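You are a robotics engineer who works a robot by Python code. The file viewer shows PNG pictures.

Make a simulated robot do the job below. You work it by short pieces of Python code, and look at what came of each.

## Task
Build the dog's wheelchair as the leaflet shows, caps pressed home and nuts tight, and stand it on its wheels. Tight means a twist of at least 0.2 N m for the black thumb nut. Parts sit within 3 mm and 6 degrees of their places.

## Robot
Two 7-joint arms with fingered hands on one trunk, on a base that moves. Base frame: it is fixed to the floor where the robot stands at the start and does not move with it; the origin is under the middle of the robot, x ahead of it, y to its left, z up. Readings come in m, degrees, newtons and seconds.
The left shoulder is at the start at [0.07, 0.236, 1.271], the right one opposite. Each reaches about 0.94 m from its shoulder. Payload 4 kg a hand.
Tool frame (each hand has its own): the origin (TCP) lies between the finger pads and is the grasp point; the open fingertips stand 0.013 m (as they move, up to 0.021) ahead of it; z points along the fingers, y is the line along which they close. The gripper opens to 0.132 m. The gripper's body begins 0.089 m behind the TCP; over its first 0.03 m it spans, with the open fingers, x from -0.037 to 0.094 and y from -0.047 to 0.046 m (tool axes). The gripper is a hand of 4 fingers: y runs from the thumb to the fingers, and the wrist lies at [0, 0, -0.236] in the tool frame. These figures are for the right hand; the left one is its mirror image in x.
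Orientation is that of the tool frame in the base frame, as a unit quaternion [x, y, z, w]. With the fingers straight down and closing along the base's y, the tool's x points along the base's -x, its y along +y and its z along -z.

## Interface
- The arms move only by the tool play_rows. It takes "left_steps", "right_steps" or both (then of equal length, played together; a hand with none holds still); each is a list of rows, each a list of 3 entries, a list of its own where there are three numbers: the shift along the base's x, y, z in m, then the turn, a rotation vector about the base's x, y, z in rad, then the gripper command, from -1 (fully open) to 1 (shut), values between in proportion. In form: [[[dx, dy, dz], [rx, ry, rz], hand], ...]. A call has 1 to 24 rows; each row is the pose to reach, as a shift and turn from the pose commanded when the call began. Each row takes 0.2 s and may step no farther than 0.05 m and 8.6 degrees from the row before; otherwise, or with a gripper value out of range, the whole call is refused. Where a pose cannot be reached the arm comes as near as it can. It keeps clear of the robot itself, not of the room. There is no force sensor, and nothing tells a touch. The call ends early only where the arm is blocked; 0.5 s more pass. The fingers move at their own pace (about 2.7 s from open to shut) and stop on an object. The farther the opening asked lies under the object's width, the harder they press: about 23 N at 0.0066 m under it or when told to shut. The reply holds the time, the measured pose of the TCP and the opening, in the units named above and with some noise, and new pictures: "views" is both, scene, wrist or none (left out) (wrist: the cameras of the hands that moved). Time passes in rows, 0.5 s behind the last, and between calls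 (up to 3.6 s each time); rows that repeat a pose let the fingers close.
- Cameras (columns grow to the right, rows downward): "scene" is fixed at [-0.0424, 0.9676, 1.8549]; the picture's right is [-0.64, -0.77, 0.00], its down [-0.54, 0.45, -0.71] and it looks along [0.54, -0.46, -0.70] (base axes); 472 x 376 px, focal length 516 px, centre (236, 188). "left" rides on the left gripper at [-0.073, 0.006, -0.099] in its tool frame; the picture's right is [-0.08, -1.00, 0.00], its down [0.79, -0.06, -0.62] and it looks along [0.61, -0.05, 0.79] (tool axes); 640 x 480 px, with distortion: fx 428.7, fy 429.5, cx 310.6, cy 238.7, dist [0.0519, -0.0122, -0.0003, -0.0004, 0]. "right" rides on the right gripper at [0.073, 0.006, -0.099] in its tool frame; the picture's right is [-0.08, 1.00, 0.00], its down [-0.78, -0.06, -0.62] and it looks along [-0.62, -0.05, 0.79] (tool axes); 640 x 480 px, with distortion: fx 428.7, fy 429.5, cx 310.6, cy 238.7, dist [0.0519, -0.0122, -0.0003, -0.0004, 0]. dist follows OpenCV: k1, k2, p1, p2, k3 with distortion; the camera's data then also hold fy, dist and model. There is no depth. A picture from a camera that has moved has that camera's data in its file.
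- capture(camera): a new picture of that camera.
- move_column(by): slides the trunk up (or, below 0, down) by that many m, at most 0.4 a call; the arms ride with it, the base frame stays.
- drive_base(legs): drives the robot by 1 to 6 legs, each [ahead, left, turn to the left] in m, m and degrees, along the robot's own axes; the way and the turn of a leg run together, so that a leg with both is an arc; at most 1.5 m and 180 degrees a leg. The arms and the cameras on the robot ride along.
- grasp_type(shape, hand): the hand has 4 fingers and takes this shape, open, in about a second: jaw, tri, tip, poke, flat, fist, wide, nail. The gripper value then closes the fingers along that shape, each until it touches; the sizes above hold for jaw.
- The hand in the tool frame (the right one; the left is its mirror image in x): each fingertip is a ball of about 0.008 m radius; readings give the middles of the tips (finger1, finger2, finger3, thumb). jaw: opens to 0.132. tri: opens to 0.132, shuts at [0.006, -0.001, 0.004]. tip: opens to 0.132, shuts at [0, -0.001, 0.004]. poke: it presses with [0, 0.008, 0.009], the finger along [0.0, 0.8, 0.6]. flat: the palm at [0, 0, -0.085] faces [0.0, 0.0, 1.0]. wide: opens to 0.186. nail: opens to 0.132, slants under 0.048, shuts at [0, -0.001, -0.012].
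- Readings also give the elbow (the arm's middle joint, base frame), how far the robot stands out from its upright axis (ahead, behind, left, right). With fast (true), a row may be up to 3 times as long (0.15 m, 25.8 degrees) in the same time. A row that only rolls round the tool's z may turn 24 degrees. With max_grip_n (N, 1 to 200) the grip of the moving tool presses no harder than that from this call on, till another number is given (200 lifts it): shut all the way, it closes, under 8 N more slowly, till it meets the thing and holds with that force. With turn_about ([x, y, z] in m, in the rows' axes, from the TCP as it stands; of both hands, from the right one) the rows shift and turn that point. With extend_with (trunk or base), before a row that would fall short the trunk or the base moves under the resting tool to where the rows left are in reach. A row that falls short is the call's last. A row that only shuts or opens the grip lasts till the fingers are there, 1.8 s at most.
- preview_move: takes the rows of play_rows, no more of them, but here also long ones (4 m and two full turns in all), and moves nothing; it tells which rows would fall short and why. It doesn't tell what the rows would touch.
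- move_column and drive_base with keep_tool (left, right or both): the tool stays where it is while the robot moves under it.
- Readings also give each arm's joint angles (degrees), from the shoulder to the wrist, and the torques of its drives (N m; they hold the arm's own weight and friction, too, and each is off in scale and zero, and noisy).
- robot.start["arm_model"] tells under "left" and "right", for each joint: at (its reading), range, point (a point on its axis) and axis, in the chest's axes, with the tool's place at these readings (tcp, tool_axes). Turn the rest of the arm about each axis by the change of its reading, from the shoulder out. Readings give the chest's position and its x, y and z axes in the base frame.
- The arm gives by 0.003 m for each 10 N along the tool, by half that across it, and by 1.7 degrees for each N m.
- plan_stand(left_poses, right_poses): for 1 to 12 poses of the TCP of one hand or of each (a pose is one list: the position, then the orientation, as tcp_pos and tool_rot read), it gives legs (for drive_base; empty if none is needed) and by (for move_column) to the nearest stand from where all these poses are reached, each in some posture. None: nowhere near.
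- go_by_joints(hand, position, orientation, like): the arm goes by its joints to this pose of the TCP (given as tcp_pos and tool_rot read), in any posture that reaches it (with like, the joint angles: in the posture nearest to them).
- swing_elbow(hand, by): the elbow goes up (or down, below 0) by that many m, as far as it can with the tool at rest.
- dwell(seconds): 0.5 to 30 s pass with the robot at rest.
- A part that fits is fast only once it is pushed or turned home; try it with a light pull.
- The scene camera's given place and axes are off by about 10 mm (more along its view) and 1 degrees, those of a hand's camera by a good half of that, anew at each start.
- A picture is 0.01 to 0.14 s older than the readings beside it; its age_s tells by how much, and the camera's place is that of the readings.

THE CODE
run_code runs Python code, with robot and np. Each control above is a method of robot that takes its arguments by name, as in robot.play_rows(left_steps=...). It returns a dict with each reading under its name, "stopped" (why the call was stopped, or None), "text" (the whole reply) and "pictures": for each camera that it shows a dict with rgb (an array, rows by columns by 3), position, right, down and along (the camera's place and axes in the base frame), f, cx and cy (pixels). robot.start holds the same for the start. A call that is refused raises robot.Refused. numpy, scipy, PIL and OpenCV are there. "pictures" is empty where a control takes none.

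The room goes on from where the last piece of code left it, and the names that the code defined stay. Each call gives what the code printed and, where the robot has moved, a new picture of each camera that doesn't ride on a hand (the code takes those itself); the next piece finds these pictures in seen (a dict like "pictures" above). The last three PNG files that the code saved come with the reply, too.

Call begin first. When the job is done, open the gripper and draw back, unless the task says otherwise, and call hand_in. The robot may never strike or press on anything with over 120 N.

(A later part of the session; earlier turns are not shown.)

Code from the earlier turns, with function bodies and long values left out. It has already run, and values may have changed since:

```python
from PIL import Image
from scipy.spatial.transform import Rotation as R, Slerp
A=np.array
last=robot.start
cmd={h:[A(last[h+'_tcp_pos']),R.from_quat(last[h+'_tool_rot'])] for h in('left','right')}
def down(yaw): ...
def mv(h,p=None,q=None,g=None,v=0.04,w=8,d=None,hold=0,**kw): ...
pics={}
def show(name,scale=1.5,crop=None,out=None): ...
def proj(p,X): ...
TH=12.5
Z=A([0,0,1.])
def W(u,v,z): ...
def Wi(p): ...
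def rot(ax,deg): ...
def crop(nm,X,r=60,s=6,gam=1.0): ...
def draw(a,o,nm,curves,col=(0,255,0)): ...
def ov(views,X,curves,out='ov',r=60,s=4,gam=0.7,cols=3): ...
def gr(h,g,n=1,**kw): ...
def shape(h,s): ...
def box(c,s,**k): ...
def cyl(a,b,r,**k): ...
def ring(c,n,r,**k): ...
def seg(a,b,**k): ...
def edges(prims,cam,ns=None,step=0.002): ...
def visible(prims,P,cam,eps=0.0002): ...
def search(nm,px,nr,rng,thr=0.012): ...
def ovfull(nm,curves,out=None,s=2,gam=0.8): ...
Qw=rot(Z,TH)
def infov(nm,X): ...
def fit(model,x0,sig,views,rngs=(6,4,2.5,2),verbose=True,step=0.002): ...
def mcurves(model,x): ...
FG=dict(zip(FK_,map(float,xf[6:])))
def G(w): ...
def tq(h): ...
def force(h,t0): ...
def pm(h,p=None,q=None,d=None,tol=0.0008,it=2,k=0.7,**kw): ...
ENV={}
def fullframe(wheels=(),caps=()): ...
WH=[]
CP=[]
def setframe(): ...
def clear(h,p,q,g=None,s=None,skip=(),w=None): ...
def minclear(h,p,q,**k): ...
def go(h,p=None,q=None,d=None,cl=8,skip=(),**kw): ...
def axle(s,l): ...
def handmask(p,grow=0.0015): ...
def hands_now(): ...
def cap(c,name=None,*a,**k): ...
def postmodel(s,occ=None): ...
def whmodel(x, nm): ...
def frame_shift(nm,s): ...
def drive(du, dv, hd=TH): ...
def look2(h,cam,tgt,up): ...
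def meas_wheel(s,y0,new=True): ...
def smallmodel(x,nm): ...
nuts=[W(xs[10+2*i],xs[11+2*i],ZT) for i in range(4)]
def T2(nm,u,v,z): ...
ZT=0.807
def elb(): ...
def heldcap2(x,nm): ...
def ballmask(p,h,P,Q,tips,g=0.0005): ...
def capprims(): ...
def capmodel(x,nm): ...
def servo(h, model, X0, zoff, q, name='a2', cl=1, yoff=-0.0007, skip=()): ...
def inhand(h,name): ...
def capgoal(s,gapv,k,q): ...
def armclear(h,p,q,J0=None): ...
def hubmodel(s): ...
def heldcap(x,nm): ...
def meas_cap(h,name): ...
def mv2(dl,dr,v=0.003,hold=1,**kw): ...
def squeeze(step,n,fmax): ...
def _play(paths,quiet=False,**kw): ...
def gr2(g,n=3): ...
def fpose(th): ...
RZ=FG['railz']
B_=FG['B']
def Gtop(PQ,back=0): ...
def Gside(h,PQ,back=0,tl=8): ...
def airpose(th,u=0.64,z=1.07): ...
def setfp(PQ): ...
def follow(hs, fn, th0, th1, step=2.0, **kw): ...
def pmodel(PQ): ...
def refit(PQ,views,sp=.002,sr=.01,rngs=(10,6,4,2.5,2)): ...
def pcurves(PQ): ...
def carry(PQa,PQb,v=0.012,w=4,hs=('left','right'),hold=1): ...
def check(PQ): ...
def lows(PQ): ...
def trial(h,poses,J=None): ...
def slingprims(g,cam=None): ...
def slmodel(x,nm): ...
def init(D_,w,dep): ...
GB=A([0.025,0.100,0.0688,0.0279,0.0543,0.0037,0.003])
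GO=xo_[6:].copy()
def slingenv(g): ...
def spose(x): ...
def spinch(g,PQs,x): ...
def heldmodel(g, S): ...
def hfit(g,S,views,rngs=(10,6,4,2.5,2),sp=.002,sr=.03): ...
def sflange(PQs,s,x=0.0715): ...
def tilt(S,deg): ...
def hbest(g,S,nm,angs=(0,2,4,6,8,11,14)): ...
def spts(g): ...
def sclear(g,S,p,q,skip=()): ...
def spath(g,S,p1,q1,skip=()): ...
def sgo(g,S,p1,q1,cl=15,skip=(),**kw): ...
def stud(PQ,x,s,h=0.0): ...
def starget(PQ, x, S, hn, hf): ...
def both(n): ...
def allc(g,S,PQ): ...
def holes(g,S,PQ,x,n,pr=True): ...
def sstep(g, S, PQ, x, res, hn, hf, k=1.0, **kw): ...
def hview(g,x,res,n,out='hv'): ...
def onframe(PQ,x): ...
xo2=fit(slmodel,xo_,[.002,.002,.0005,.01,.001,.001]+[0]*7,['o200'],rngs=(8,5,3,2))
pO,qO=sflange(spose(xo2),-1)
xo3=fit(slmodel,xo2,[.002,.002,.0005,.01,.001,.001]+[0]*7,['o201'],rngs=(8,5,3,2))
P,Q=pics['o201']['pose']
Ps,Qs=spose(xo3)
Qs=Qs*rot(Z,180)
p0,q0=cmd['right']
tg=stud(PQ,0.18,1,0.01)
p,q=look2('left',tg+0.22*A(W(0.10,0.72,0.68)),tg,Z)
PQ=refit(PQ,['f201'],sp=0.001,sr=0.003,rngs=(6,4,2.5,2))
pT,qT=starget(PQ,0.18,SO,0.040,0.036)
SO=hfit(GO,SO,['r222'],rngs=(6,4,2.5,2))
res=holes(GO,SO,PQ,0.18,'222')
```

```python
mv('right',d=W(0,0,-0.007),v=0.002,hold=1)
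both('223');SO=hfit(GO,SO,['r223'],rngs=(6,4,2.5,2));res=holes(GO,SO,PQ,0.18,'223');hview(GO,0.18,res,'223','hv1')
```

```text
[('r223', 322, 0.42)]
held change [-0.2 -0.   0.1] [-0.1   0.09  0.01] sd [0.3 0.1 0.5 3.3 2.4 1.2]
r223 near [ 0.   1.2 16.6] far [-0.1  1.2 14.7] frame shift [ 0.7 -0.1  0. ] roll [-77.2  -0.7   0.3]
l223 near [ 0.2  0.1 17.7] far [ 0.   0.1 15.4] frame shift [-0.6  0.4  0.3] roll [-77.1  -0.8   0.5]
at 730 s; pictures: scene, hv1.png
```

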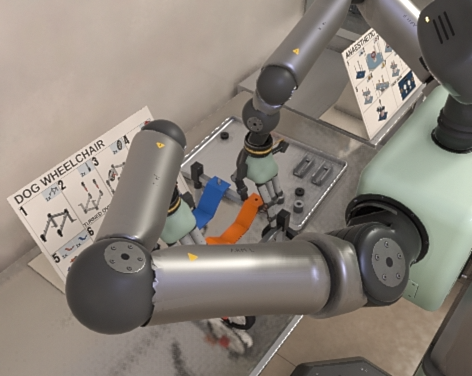

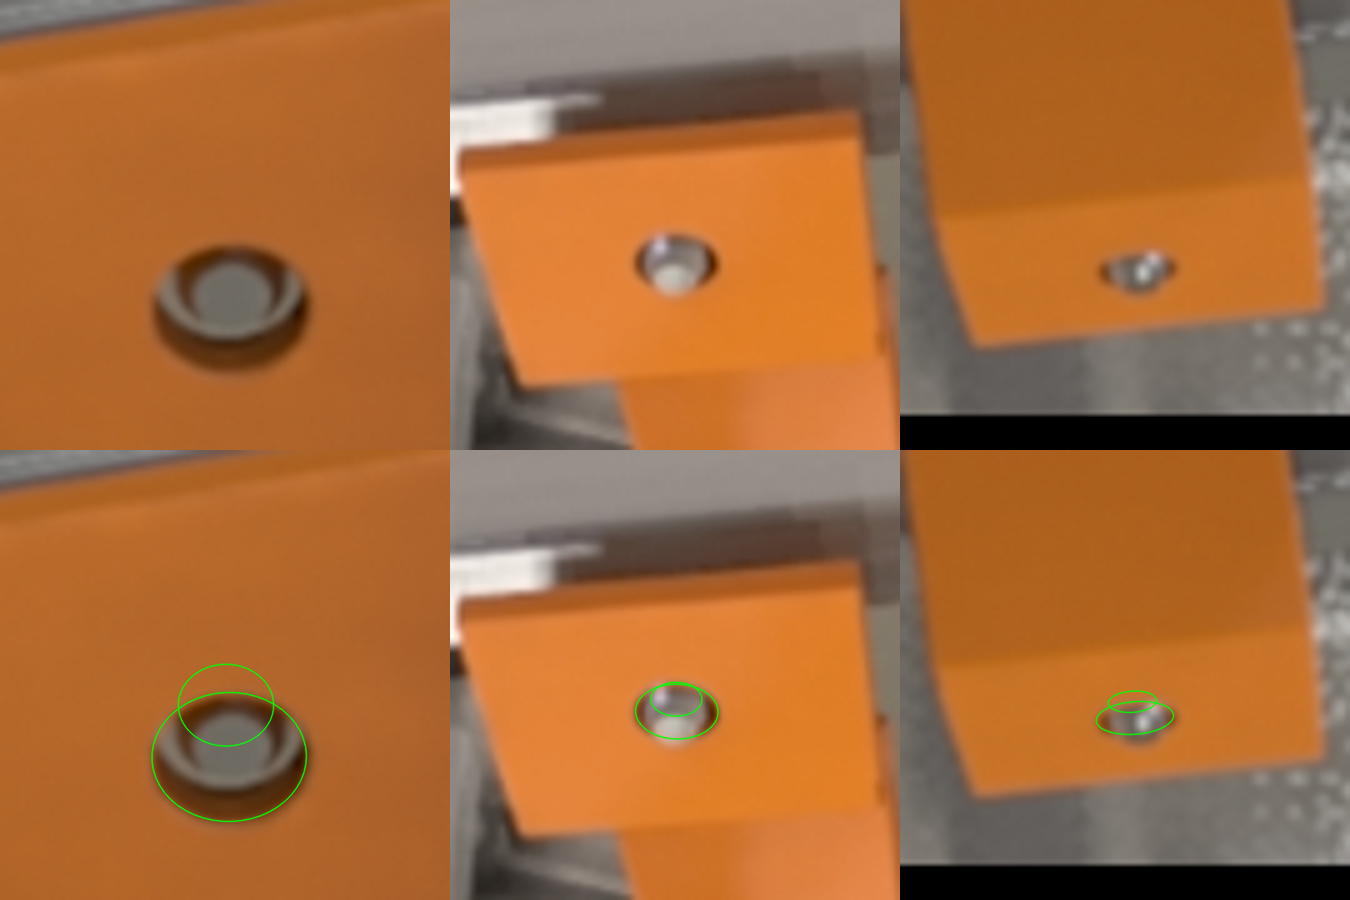

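```python
sstep(GO,SO,PQ,0.18,res,0.0105,0.003,k=0.4)
both('224');SO=hfit(GO,SO,['r224'],rngs=(8,6,4,2.5,2));res=holes(GO,SO,PQ,0.18,'224')
P,Q=pics['r224']['pose'];tb=[(round((P+Q.apply(t))[2]-0.008-stud(PQ,.18,-1)[2],4)) for t in A(last['right_fingertips'])];print('tip bottoms over rail',tb)
dz=min(tb)-0.0015
if 0<dz<0.004: mv('right',d=-Z*dz,v=0.002,hold=1)
print(minclear('right',*cmd['right'],g=G(0.049)))
print(gr('right',G(0.049),n=2))
both('225');show('r225',1.2);show('l225',1.5)
```

```text
move [-0.  -0.2 -6.6] [-2.02 -0.01 -0.  ]
[('r224', 321, 0.4)]
held change [-0.2 -0.   0.3] [-0.01 -0.07 -0.03] sd [0.3 0.1 0.5 3.3 2.7 1.2]
r224 near [-0.4  0.8  9.8] far [-0.6  0.7  3.2] frame shift [ 0.5  0.2 -0.4] roll [-77.2  -2.4   0.3]
l224 near [-0.2 -0.6 11.2] far [-0.3 -0.8  4.2] frame shift [-0.7  0.1  0.4] roll [-77.1  -2.4   0.5]
tip bottoms over rail [np.float64(0.0023), np.float64(0.0036), np.float64(0.0047), np.float64(0.0049)]
('frame', np.float64(0.9))
0.0487
at 733 s; pictures: scene, r225.png, l225.png
```

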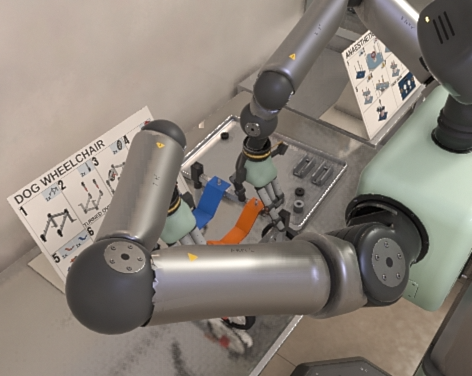

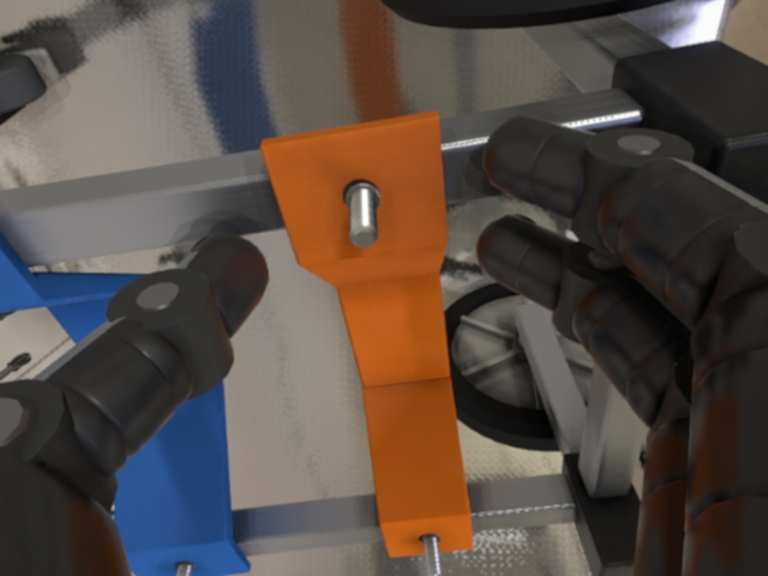

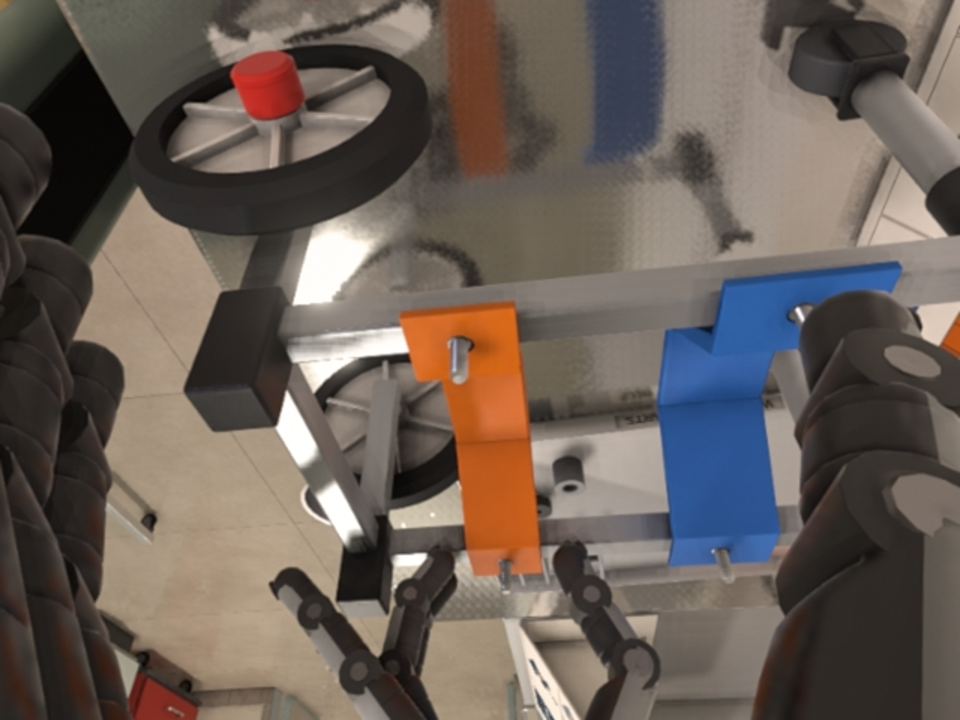

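```python
mv('right',d=Z*0.03,v=0.01);mv('right',d=Z*0.05,v=0.03)
ENV['orange']=(slingenv(GO),*onframe(PQ,0.18))
shape('right','tip');gr('right',G(0.038))
print(nuts)
N0=W(0.6393,0.0343,ZT)
go('right',W(0.64,0.10,1.06),down(130+TH),cl=30)
for n,yaw,hh in(('n200',90,0.06),('n201',150,0.055),('n202',30,0.05)):
    go('right',N0+Z*hh,down(yaw+TH),cl=8,hold=1);cap('right',n,sv=False)
ov(['n200','n201','n202'],N0+Z*0.005,[],'nv',r=60,s=4,gam=0.5)
show('n202',1.5)
```

```text
[array([0.6167, 0.1719, 0.8075]), array([0.7842, 0.1489, 0.8075]), array([0.8727, 0.1426, 0.8075]), array([0.9466, 0.1795, 0.8075])]
at 750 s; pictures: scene, nv.png, n202.png
```

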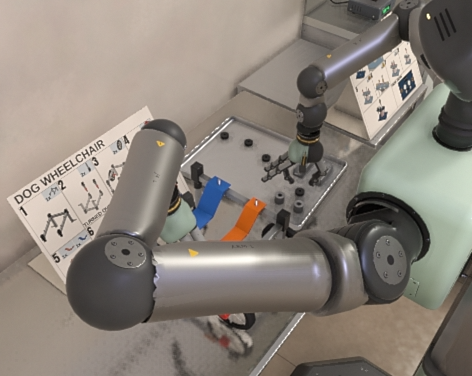

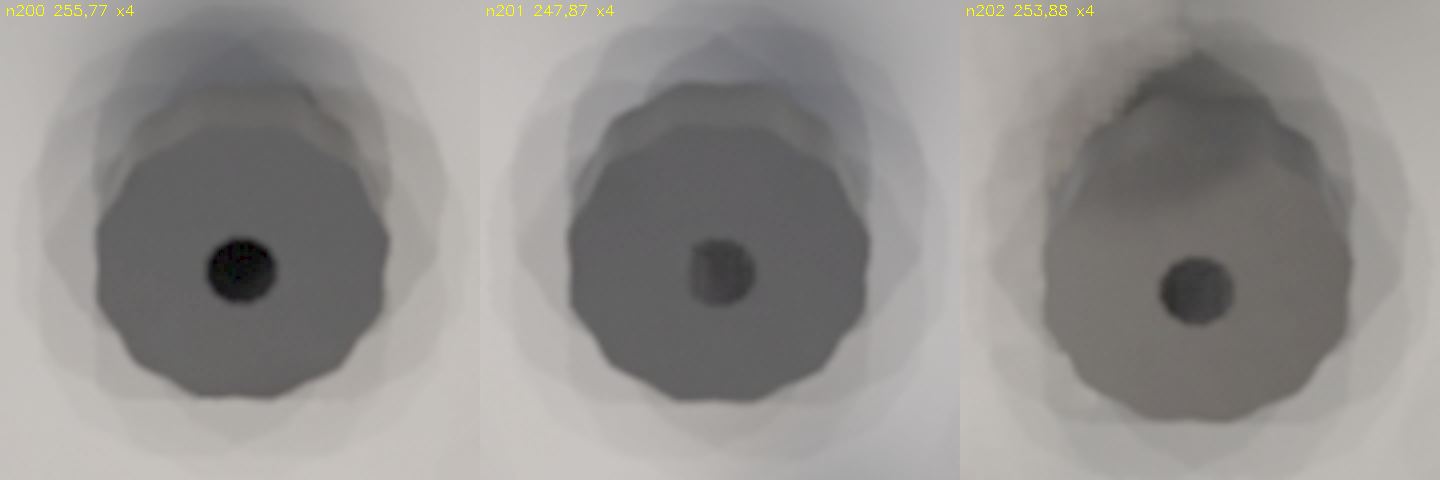

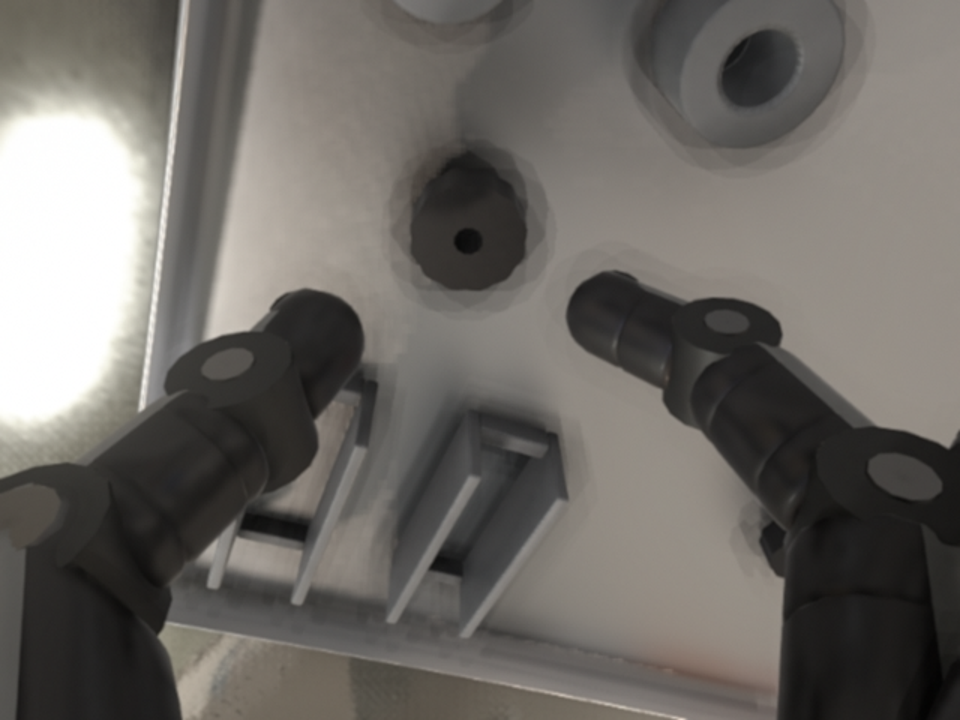

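```python
def nutprims(rn,hn,rb,ph,poly=True):
    pr=[cyl([0,0,0],[0,0,hn],rn*0.955,hide=poly),ring([0,0,hn],Z,rb)]
    if poly:
        v=[A([rn*np.cos(ph+(k+.5)*np.pi/6),rn*np.sin(ph+(k+.5)*np.pi/6),0]) for k in range(13)]
        for a,b in zip(v[:-1],v[1:]): pr+=[seg(a,b),seg(a+[0,0,hn],b+[0,0,hn])]
    return pr
def nutmodel(x,nm): return nutprims(*x[4:7],x[3]),W(*x[:3]),Qw
vs=['n200','n201','n202']
for ph in(-0.15,0,0.15):
    xn=fit(nutmodel,[0.6393,0.0343,ZT,ph,0.0133,0.0105,0.003],[.002,.002,.001,.2,.0005,.001,.0003],vs,rngs=(5,3,2,1.5,1.5),step=0.001);print(xn,np.degrees(xn[3]))
ov(vs,N0+Z*0.005,mcurves(nutmodel,xn),'nv',r=60,s=4,gam=0.5)
```

```text
[('n200', 153, 0.28), ('n201', 151, 0.26), ('n202', 67, 0.8)]
[ 0.6397  0.0342  0.8075 -0.1091  0.0138  0.0103  0.0031] -6.249503500467945
[('n200', 151, 0.29), ('n201', 151, 0.27), ('n202', 66, 0.75)]
[ 0.6398  0.0342  0.8075 -0.1053  0.0138  0.0103  0.0031] -6.0328867855152835
[('n200', 152, 0.45), ('n201', 148, 0.46), ('n202', 69, 0.89)]
[ 0.6396  0.0341  0.8075 -0.02    0.0137  0.0107  0.0031] -1.1467453051017387
at 750 s; pictures: nv.png
```

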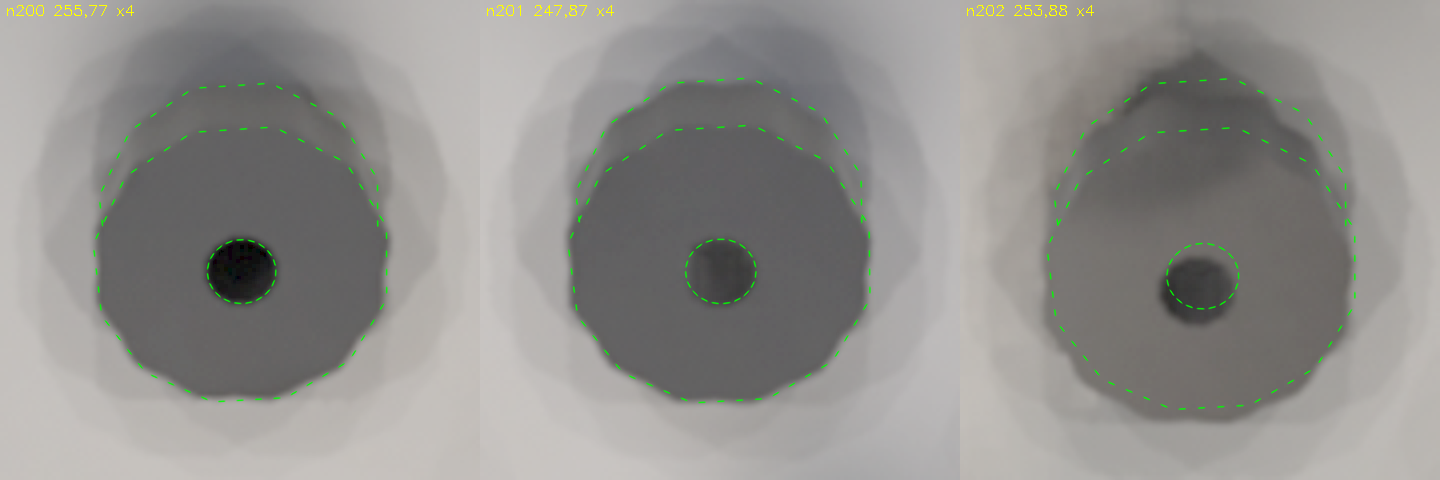

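```python
NG=[0.0138,0.0103,0.0031];ZN=0.8075
def nutfit(nm,X,ph=None,z=None,sp=.002):
    best_=None
    for p0 in([ph] if ph is not None else(-0.175,0,0.175)):
        x=fit(nutmodel,[*Wi(X)[:2],ZN if z is None else z,p0,*NG],[sp,sp,.0002,.1,0,0,0],[nm],rngs=(8,5,3,2,1.5),step=0.001,verbose=False)
        pr,P,Q=nutmodel(x,nm);cam=Q.inv().apply(pics[nm]['position']-P);E,Tn,_=edges(pr,cam,None,0.001);Xw=P+Q.apply(E);v=visible(pr,E,cam)&infov(nm,Xw);px=proj(nm,Xw[v]);t=proj(nm,Xw[v]+1e-4*Q.apply(Tn[v]))-px;t/=np.linalg.norm(t,axis=1)[:,None]+1e-12
        dd,ok,w=search(nm,px,np.c_[-t[:,1],t[:,0]],2);sc=(w*ok*np.exp(-(dd/0.6)**2)).sum()
        if best_ is None or sc>best_[0]:best_=(sc,x)
    return best_[1]
def nservo(X,q,zoff,nm='a2',ph=None,k=1.0):
    cap('right',nm,sv=False);x=nutfit(nm,X,ph);X=W(*x[:3]);P,Q=pics[nm]['pose']
    c=X+Z*0.0085;d=X+Z*zoff-P;t=c+Z*(zoff-0.0138)-q.apply([0,-0.0003,0.0053]);d=t-P
    print('nut',x[:3],np.degrees(x[3]).round(1),'in tool',(Q.inv().apply(c-P)*1000).round(1),'move',(Wi(d)*1000).round(1))
    d=A([d[0]*k,d[1]*k,d[2]]);dq=q*Q.inv();mv('right',cmd['right'][0]+d,dq*cmd['right'][1],v=0.004,hold=1);return X,x[3]
qN=down(24+TH)
print({k:round(v*1000,1) for k,v in clear('right',N0+Z*0.0138,qN).items() if v<0.04})
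go('right',N0+Z*0.045,qN,cl=8,hold=1)
X,ph=nservo(N0,qN,0.028)
X,ph=nservo(X,qN,0.0175,ph=ph,k=0.8)
X,ph=nservo(X,qN,0.0142,ph=ph,k=0.6)
cap('right','n203',sv=False);x=nutfit('n203',X,ph);P,Q=pics['n203']['pose'];print(Wi(P),(Q.inv().apply(W(*x[:3])-P)*1000).round(1),A(last['right_fingertips'])*1000,last['right_joint angles'])
ov(['n203'],X+Z*0.008,mcurves(nutmodel,x),'nv',r=130,s=3,gam=0.5)
```

```text
{'table': np.float64(6.3), 'tray': np.float64(0.3), 'racks': np.float64(37.6), 'stands': np.float64(16.7), 'nut0': np.float64(5.5)}
nut [0.6397 0.0333 0.8075] -7.7 in tool [-1.8  1.1 37.9] move [  1.9  -1.1 -18.4]
nut [0.6394 0.0324 0.8075] -6.8 in tool [ 0.1 -2.4 18. ] move [-2.  -0.7 -9. ]
nut [0.6408 0.0323 0.8076] -6.5 in tool [1.2 1.  9.9] move [ 0.7  1.6 -4.2]
[0.6394 0.033  0.821 ] [-0.5  0.4 13.4] [[ 23.3 102.1 -12.1]
 [ -0.5  27.2   5.8]
 [-22.9  98.6  -9.6]
 [ -0.2 -28.2   4.2]] [89.3, 48.9, -116.6, 115.6, -65.2, -11.8, 130.4]
at 754 s; pictures: scene, nv.png
```

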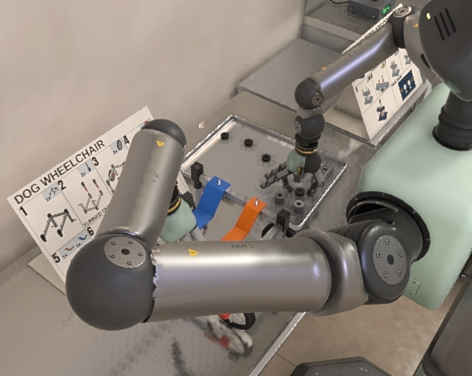

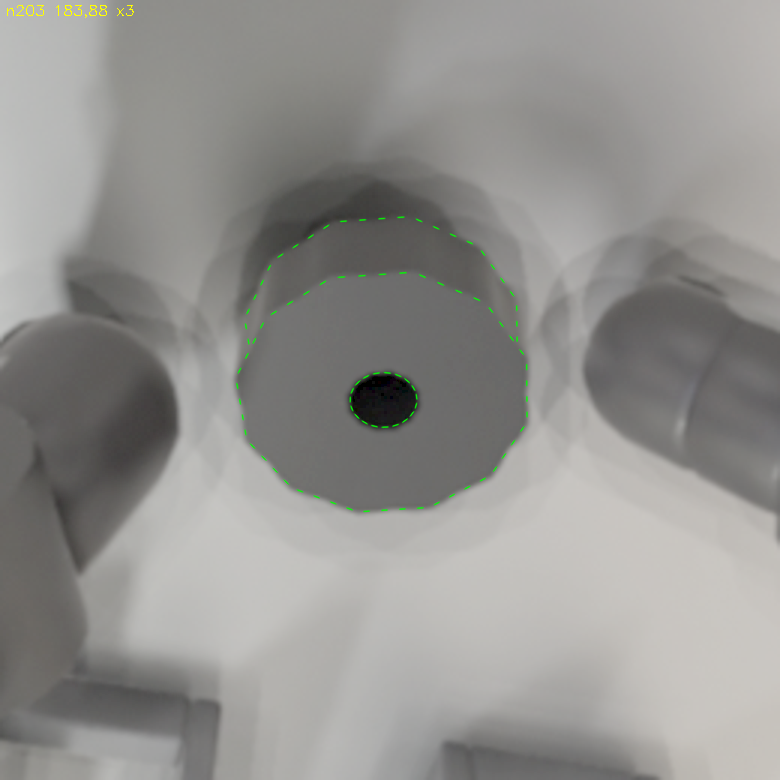

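```python
gr('right',G(0.030));print(gr('right',G(0.019),n=2),A(last['right_fingertips'])*1000)
mv('right',d=Z*0.016,v=0.004,hold=1)
def hnut(x,nm):
    # held nut: x = place of its top middle in the tool frame, tilt about tool x, y, phase
    P,Q=pics[nm]['pose'] if pics[nm]['cam']=='right' else pics[nm]['rp'];Qn=Q*R.from_rotvec([x[3],x[4],0])*rot([1,0,0],180)
    return nutprims(*NG,x[5]),P+Q.apply(x[:3])-Qn.apply([0,0,NG[1]]),Qn
def hnfit(views,x0=None,sg=None):
    x0=A([0,0,0.003,0,0,0]) if x0 is None else x0
    x=fit(hnut,x0,sg or [.0015,.0015,.001,.03,.06,.1],views,rngs=(8,5,3,2,1.5),step=0.001);print('held nut',(x[:3]*1000).round(2),np.degrees(x[3:]).round(1),'sd',(fit.sd[:3]*1000).round(2),np.degrees(fit.sd[3:]).round(1));return x
cap('right','n204',sv=False);hn=hnfit(['n204']);print(last['right_gripper_width'],A(last['right_fingertips'])*1000)
ov(['n204'],pics['n204']['pose'][0]-Z*0.005,mcurves(hnut,hn),'nv',r=130,s=3,gam=0.5)
```

```text
0.0226 [[ 23.6  82.6   1. ]
 [  0.3  18.1   4.7]
 [-22.9  87.3  -0.4]
 [  0.9 -18.9   3.4]]
[('n204', 121, 0.22)]
held nut [-0.59  0.54  2.24] [ 0.8 -1.  -2.8] sd [0.26 0.11 0.4 ] [0.9 0.7 1.6]
0.0228 [[ 22.8  78.    3.1]
 [  0.3  18.1   4.7]
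 [-22.9  87.3  -0.4]
 [  0.9 -18.9   3.4]]
at 758 s; pictures: scene, nv.png
```

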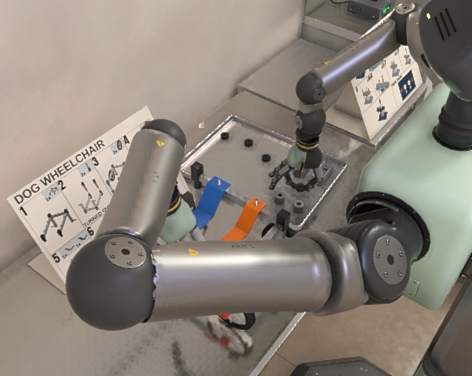

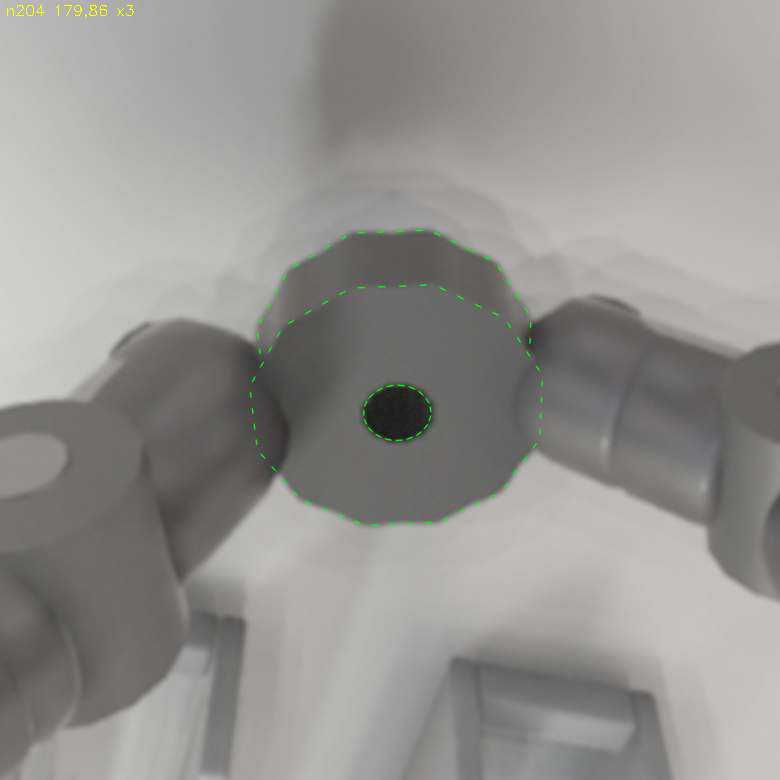

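```python
del ENV['nut0']
SH=0.020
def setfp2(PQ):
    pr=fullframe(WH,CP)+[cyl([x,s*B_,RZ-0.0075],[x,s*B_,RZ-0.0075-SH],0.003) for x in(0.07,0.18) for s in(-1,1)]
    ENV['frame']=(pr,*PQ);ENV['blue']=(slingenv(GB),*onframe(PQ,0.07));ENV['orange']=(slingenv(GO),*onframe(PQ,0.18))
setfp2(PQ)
go('right',d=Z*0.22,cl=5)
tg=stud(PQ,0.07,-1,SH);p,q=look2('left',W(0.70,0.61,1.058),tg,Z);print(Wi(p))
go('left',p,q,cl=15,hold=1)
p1=tg+Z*0.06
trial('right',[(W(0.66,0.15,1.07),down(150+TH)),(p1,down(270+TH)),(p1,down(310+TH))])
go('right',W(0.66,0.15,1.07),down(150+TH),cl=25)
go('right',p1,down(270+TH),cl=25)
pm('right',tg+Z*(0.0125+0.012),down(270+TH),cl=8,it=1)
both('230');hn=hnfit(['r230'],hn)
ovfull('r230',lambda nm:mcurves(hnut,hn)(nm)+pcurves(PQ)(nm),s=1.5,gam=0.7);ovfull('l230',lambda nm:mcurves(hnut,hn)(nm)+pcurves(PQ)(nm),s=1.5,gam=0.7)
```

```text
[0.7111 0.4898 1.0327]
right [0.66 0.15 1.07] e 0.000 [ 132.   27. -122.  120.  -63.   27.   29.] frame 87.4
right [0.7299 0.281  1.0579] e 0.000 [ 133.   -1. -133.   96.  -43.   39.  -83.] frame 48.2
right [0.7299 0.281  1.0579] e 0.000 [ 137.   -4. -139.   97.  -33.   41. -118.] frame 48.9
right at [0.7318 0.2794 1.0216] err [ 1.9 -1.6 -0.8] [-0.21  0.1   0.22] J [127.6, 1.1, -129.9, 96.7, -47.5, 33.1, -85.4]
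[('r230', 114, 0.29)]
held nut [-0.44  0.6   1.91] [ 0.9 -1.4 -3.6] sd [0.29 0.12 0.45] [1.  0.8 1.8]
at 770 s; pictures: scene, o_r230.png, o_l230.png
```

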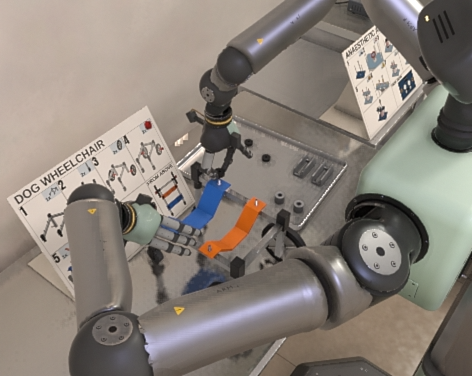

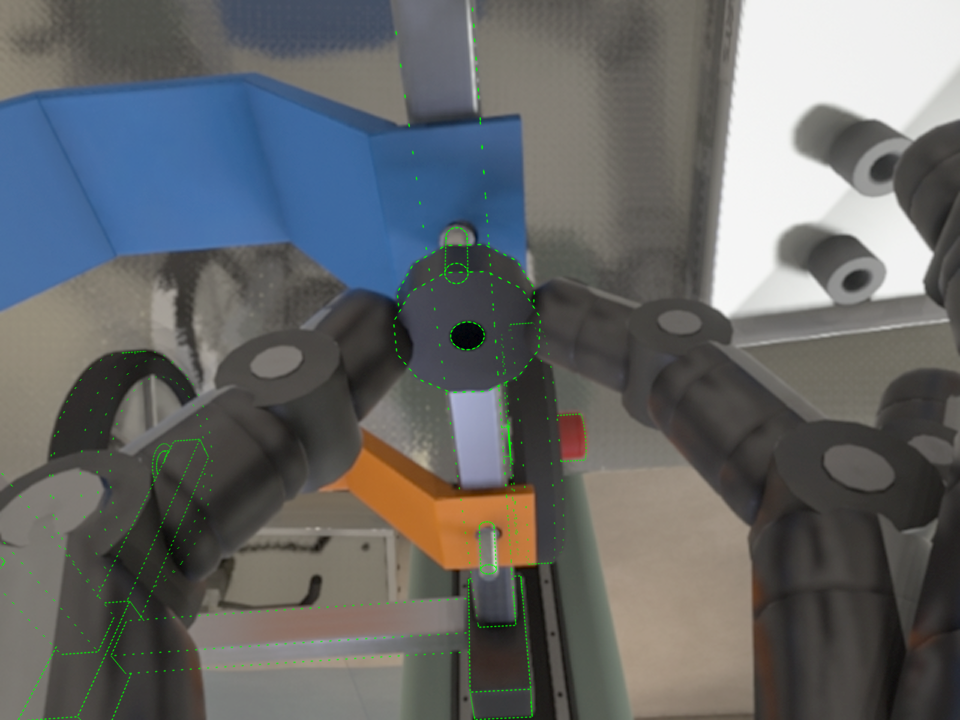

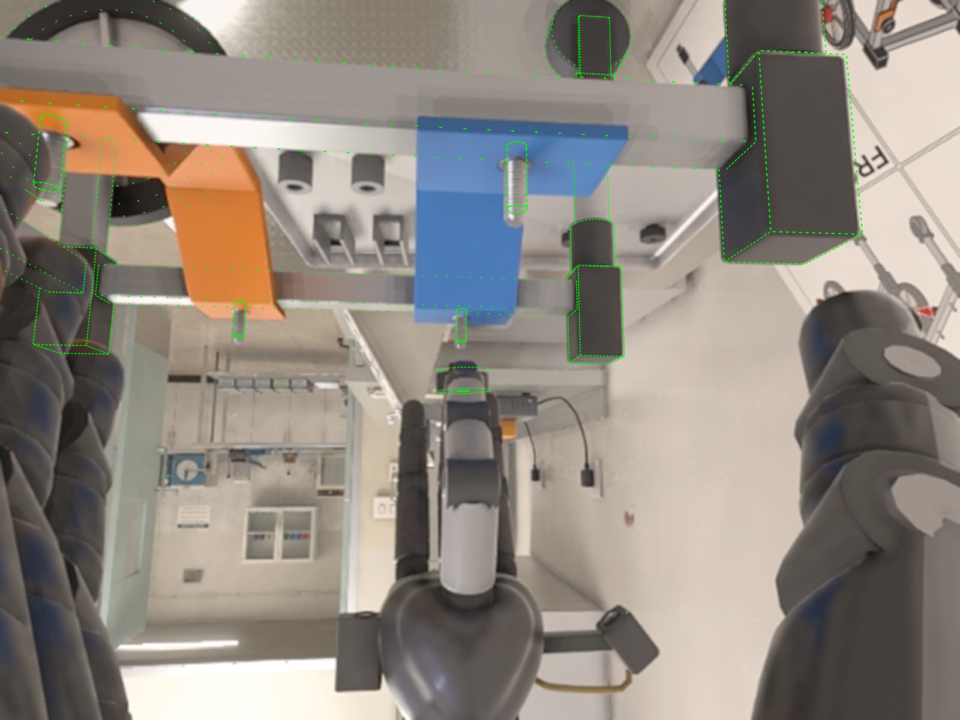

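```python
FG
def asm(PQ):
    # frame with full-size studs and both slings, in frame coordinates
    pr=[p for p in fullframe(WH,CP) if not(p['t']=='cyl' and p['r']<0.0032 and abs(p['a'][2]-p['b'][2])>0.012 and max(p['a'][2],p['b'][2])<0.03)]
    zt=RZ-0.0075
    for x,g in((0.07,GB),(0.18,GO)):
        for s in(-1,1):
            pr+=[cyl([x,s*B_,zt-0.003],[x,s*B_,zt-SH+0.001],0.003,ends=(0,0)),ring([x,s*B_,zt-SH],Z,0.002),box([x,s*(g[1]+g[2])/2,zt-0.0015],[2*g[0],g[1]-g[2],0.003],hide=True)]
    return pr
def amodel(PQ):
    pr=asm(PQ)
    def m(x,nm):
        c=PQ[0]+PQ[1].apply([0.15,0,RZ]);d=R.from_rotvec(W(*x[3:6]));return pr,c+W(*x[:3])+d.apply(PQ[0]-c),d*PQ[1]
    return m
def afit(PQ,views,sp=.001,sr=.003,rngs=(4,2.5,2),pr=True):
    y=fit(amodel(PQ),np.zeros(6),[sp]*3+[sr]*3,views,rngs=rngs,step=0.002,verbose=False)
    if pr:print('frame off',(y[:3]*1000).round(1),np.degrees(y[3:]).round(2))
    return amodel(PQ)(y,None)[1:]
def acurves(PQ): return mcurves(amodel(PQ),np.zeros(6))
def nutoff(n,x,s,hn,cams='rl',out='nv'):
    ims=[];E={}
    for c in cams:
        nm=c+n;PQc=afit(PQ,[nm]);h=hn
        if c=='l': h=fit(hnut,hn,[.0015,.0015,.001,.001,.001,.001],[nm],rngs=(4,2.5,2),step=0.001,verbose=False)
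        _,Pn,Qn=hnut(h,nm);e=Wi(Pn-stud(PQc,x,s,SH));E[c]=e;print(nm,'nut bottom - stud tip',(e*1000).round(1),'tilt',np.degrees(Wi(Qn.apply(Z))[:2]).round(1))
        r_=70 if c=='r' else 35;a,o=crop(nm,stud(PQc,x,s,SH),r_,280//r_,0.6);b=a.copy();draw(b,o,nm,acurves(PQc)(nm)+mcurves(hnut,h)(nm));ims.append(np.vstack([a,b]))
    Image.fromarray(np.hstack(ims)).save(out+'.png');return E
E=nutoff('230',0.07,-1,hn)
```

```text
frame off [ 0.7 -0.7 -0.3] [-0.18 -0.11  0.29]
r230 nut bottom - stud tip [ 0.1 -1.8 11.4] tilt [ 1.5 -0.7]
frame off [-0.3 -0.7 -0.2] [ 0.03 -0.02 -0.04]
l230 nut bottom - stud tip [ 2.7 -1.6 12.5] tilt [ 1.5 -0.7]
at 770 s; pictures: nv.png
```

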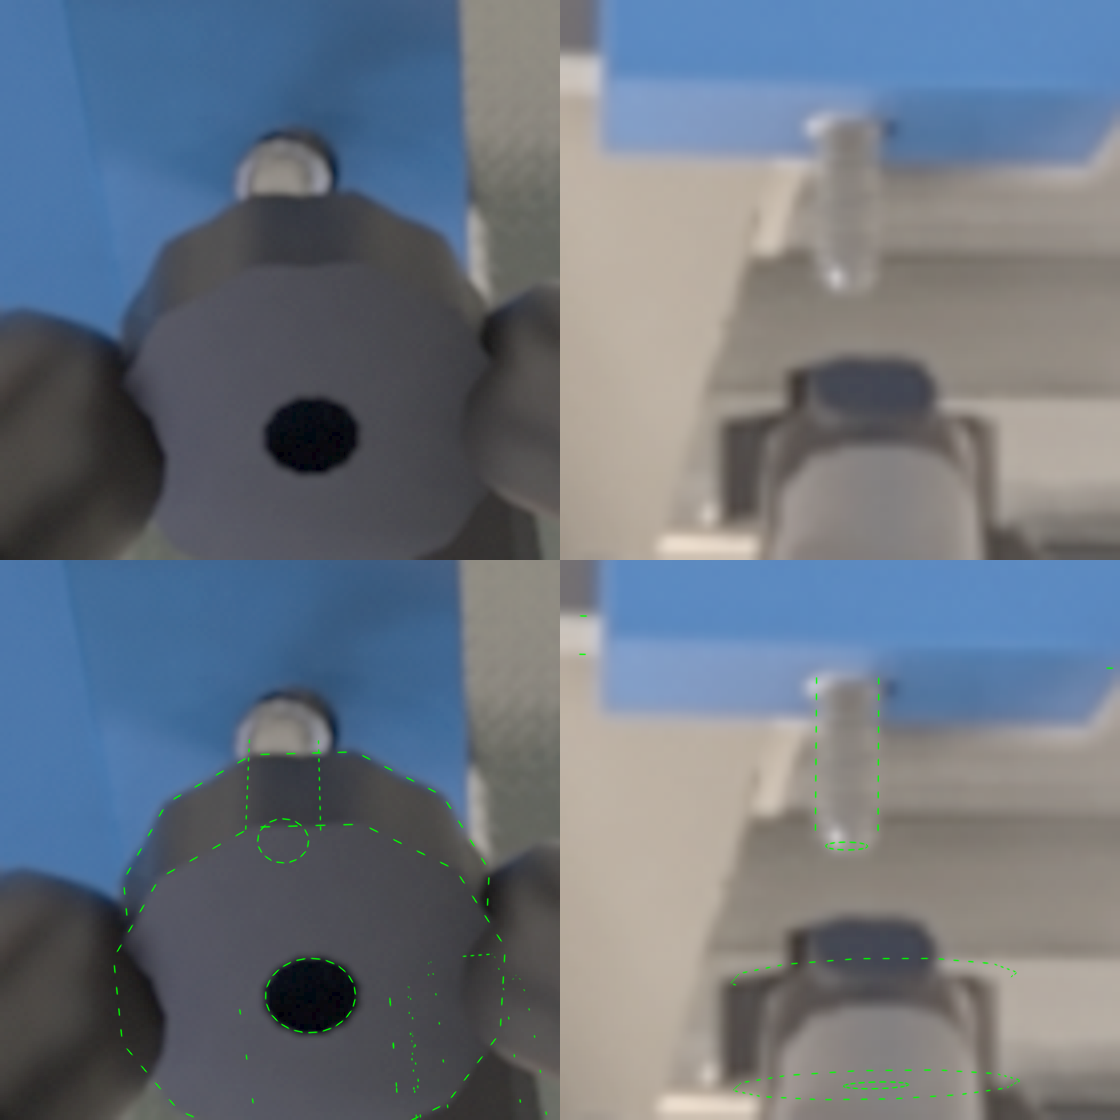

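```python
mv('right',d=W(-0.0006,0.0015,-0.009),v=0.003,hold=1)
both('231');hn=hnfit(['r231'],hn);E=nutoff('231',0.07,-1,hn)
```

```text
[('r231', 119, 0.28)]
held nut [-0.29  0.63  1.72] [ 1.1 -1.3 -3.7] sd [0.29 0.12 0.46] [1.  0.7 1.8]
frame off [ 0.7 -0.2  0. ] [-0.11 -0.06  0.19]
r231 nut bottom - stud tip [ 0.4 -1.   4.2] tilt [ 1.3 -0.8]
frame off [-0.5 -0.4 -0.1] [ 0.02 -0.03 -0.01]
l231 nut bottom - stud tip [ 3.4 -0.4  4.7] tilt [ 1.3 -0.8]
at 772 s; pictures: scene, nv.png
```

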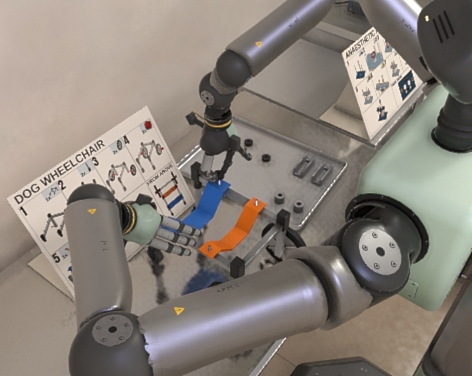

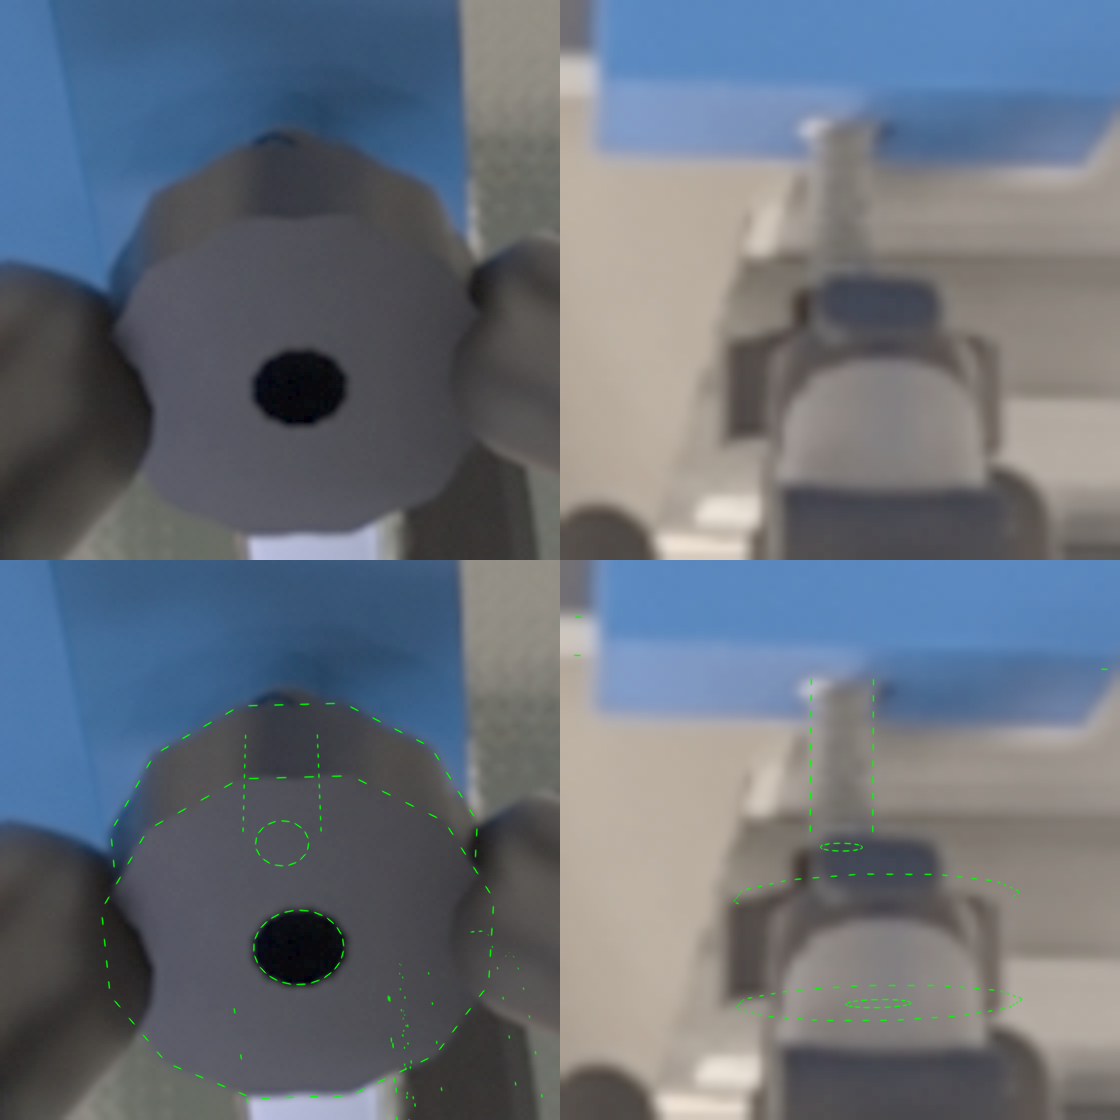

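```python
mv('right',d=W(-0.0016,0.0008,-0.002),v=0.003,hold=1)
both('232');hn=hnfit(['r232'],hn);E=nutoff('232',0.07,-1,hn)
```

```text
[('r232', 117, 0.3)]
held nut [-0.25  0.57  1.62] [ 1.1 -1.2 -3.6] sd [0.29 0.12 0.46] [1.  0.7 1.8]
frame off [ 0.6  0.3 -1.1] [ 0.2  -0.12 -0.05]
r232 nut bottom - stud tip [-0.6 -0.7  2.3] tilt [ 1.2 -0.8]
frame off [-0.6 -0.5 -0.1] [ 0.06 -0.02  0.01]
l232 nut bottom - stud tip [ 0.  -0.   1.2] tilt [ 1.2 -0.8]
at 772 s; pictures: scene, nv.png
```

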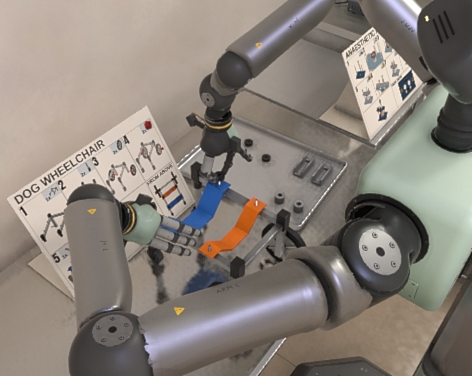

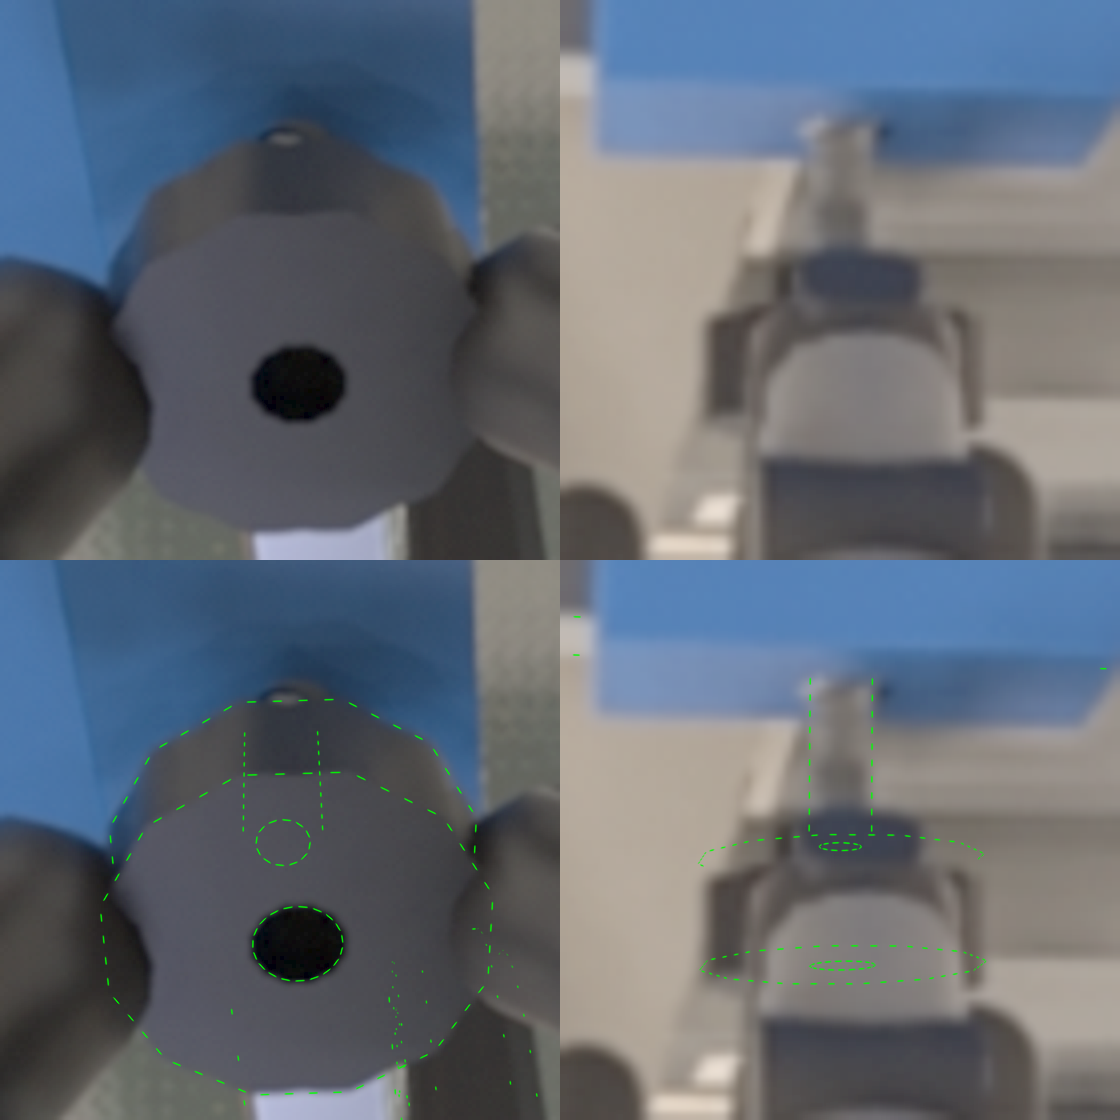

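```python
mv('right',d=W(0,0.0006,-0.0005),v=0.003,hold=1)
t0=tq('right')
for i in range(5):
    mv('right',d=-Z*0.001,v=0.002,soft=True,hold=1)
    cap('right','a2',sv=False,n=2);P,Q=pics['a2']['pose'];F=force('right',t0)
    h=fit(hnut,hn,[.0015,.0015,.001,.03,.06,.1],['a2'],rngs=(8,5,3,2,1.5),step=0.001,verbose=False)
    print(i,'gap',round((P[2]-0.0123-stud(PQ,.07,-1,SH)[2])*1000,1),'lag',(Wi(P-cmd['right'][0])*1000).round(1),'F',F.round(1),'nut',(h[:3]*1000).round(1),np.degrees(h[3:]).round(1))
    if abs(F[2])>5 or abs(h[4]-hn[4])>0.06:break
both('233');hn2=hnfit(['r233'],h);E=nutoff('233',0.07,-1,hn2)
```

```text
0 gap 0.1 lag [ 0.8 -2.5  0.4] F [-0.5 -0.8 -1.5] nut [-0.1  0.6  1.5] [ 1.1 -1.1 -3.7]
1 gap -1.0 lag [ 1.6 -1.9  0.3] F [ 0.  -0.5 -1.2] nut [-0.1  0.6  1.4] [ 1.2 -0.7 -3.9]
2 gap -1.6 lag [ 1.8 -2.5  0.7] F [-0.9 -1.1 -0.7] nut [-0.1  0.7  1.4] [ 1.  -0.9 -3.4]
3 gap -2.6 lag [ 1.8 -2.2  0.7] F [-1.  -1.9  0.1] nut [-0.   0.7  1.4] [ 1.2 -0.9 -3.9]
4 gap -3.6 lag [ 2.3 -1.3  0.7] F [-1.3 -0.   0.5] nut [-0.   0.7  1.4] [ 1.2 -0.9 -3.6]
[('r233', 119, 0.29)]
held nut [0.05 0.67 1.25] [ 1.2 -0.8 -3.7] sd [0.3  0.11 0.47] [0.9 0.7 1.7]
frame off [1.  0.1 0.2] [ 0.24 -0.04 -0.06]
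r233 nut bottom - stud tip [-0.9  1.1 -2.7] tilt [ 0.9 -0.9]
frame off [-0.7 -0.5 -0.2] [ 0.05 -0.04  0.02]
l233 nut bottom - stud tip [ 1.   1.4 -2.4] tilt [ 0.9 -0.9]
at 776 s; pictures: scene, nv.png
```

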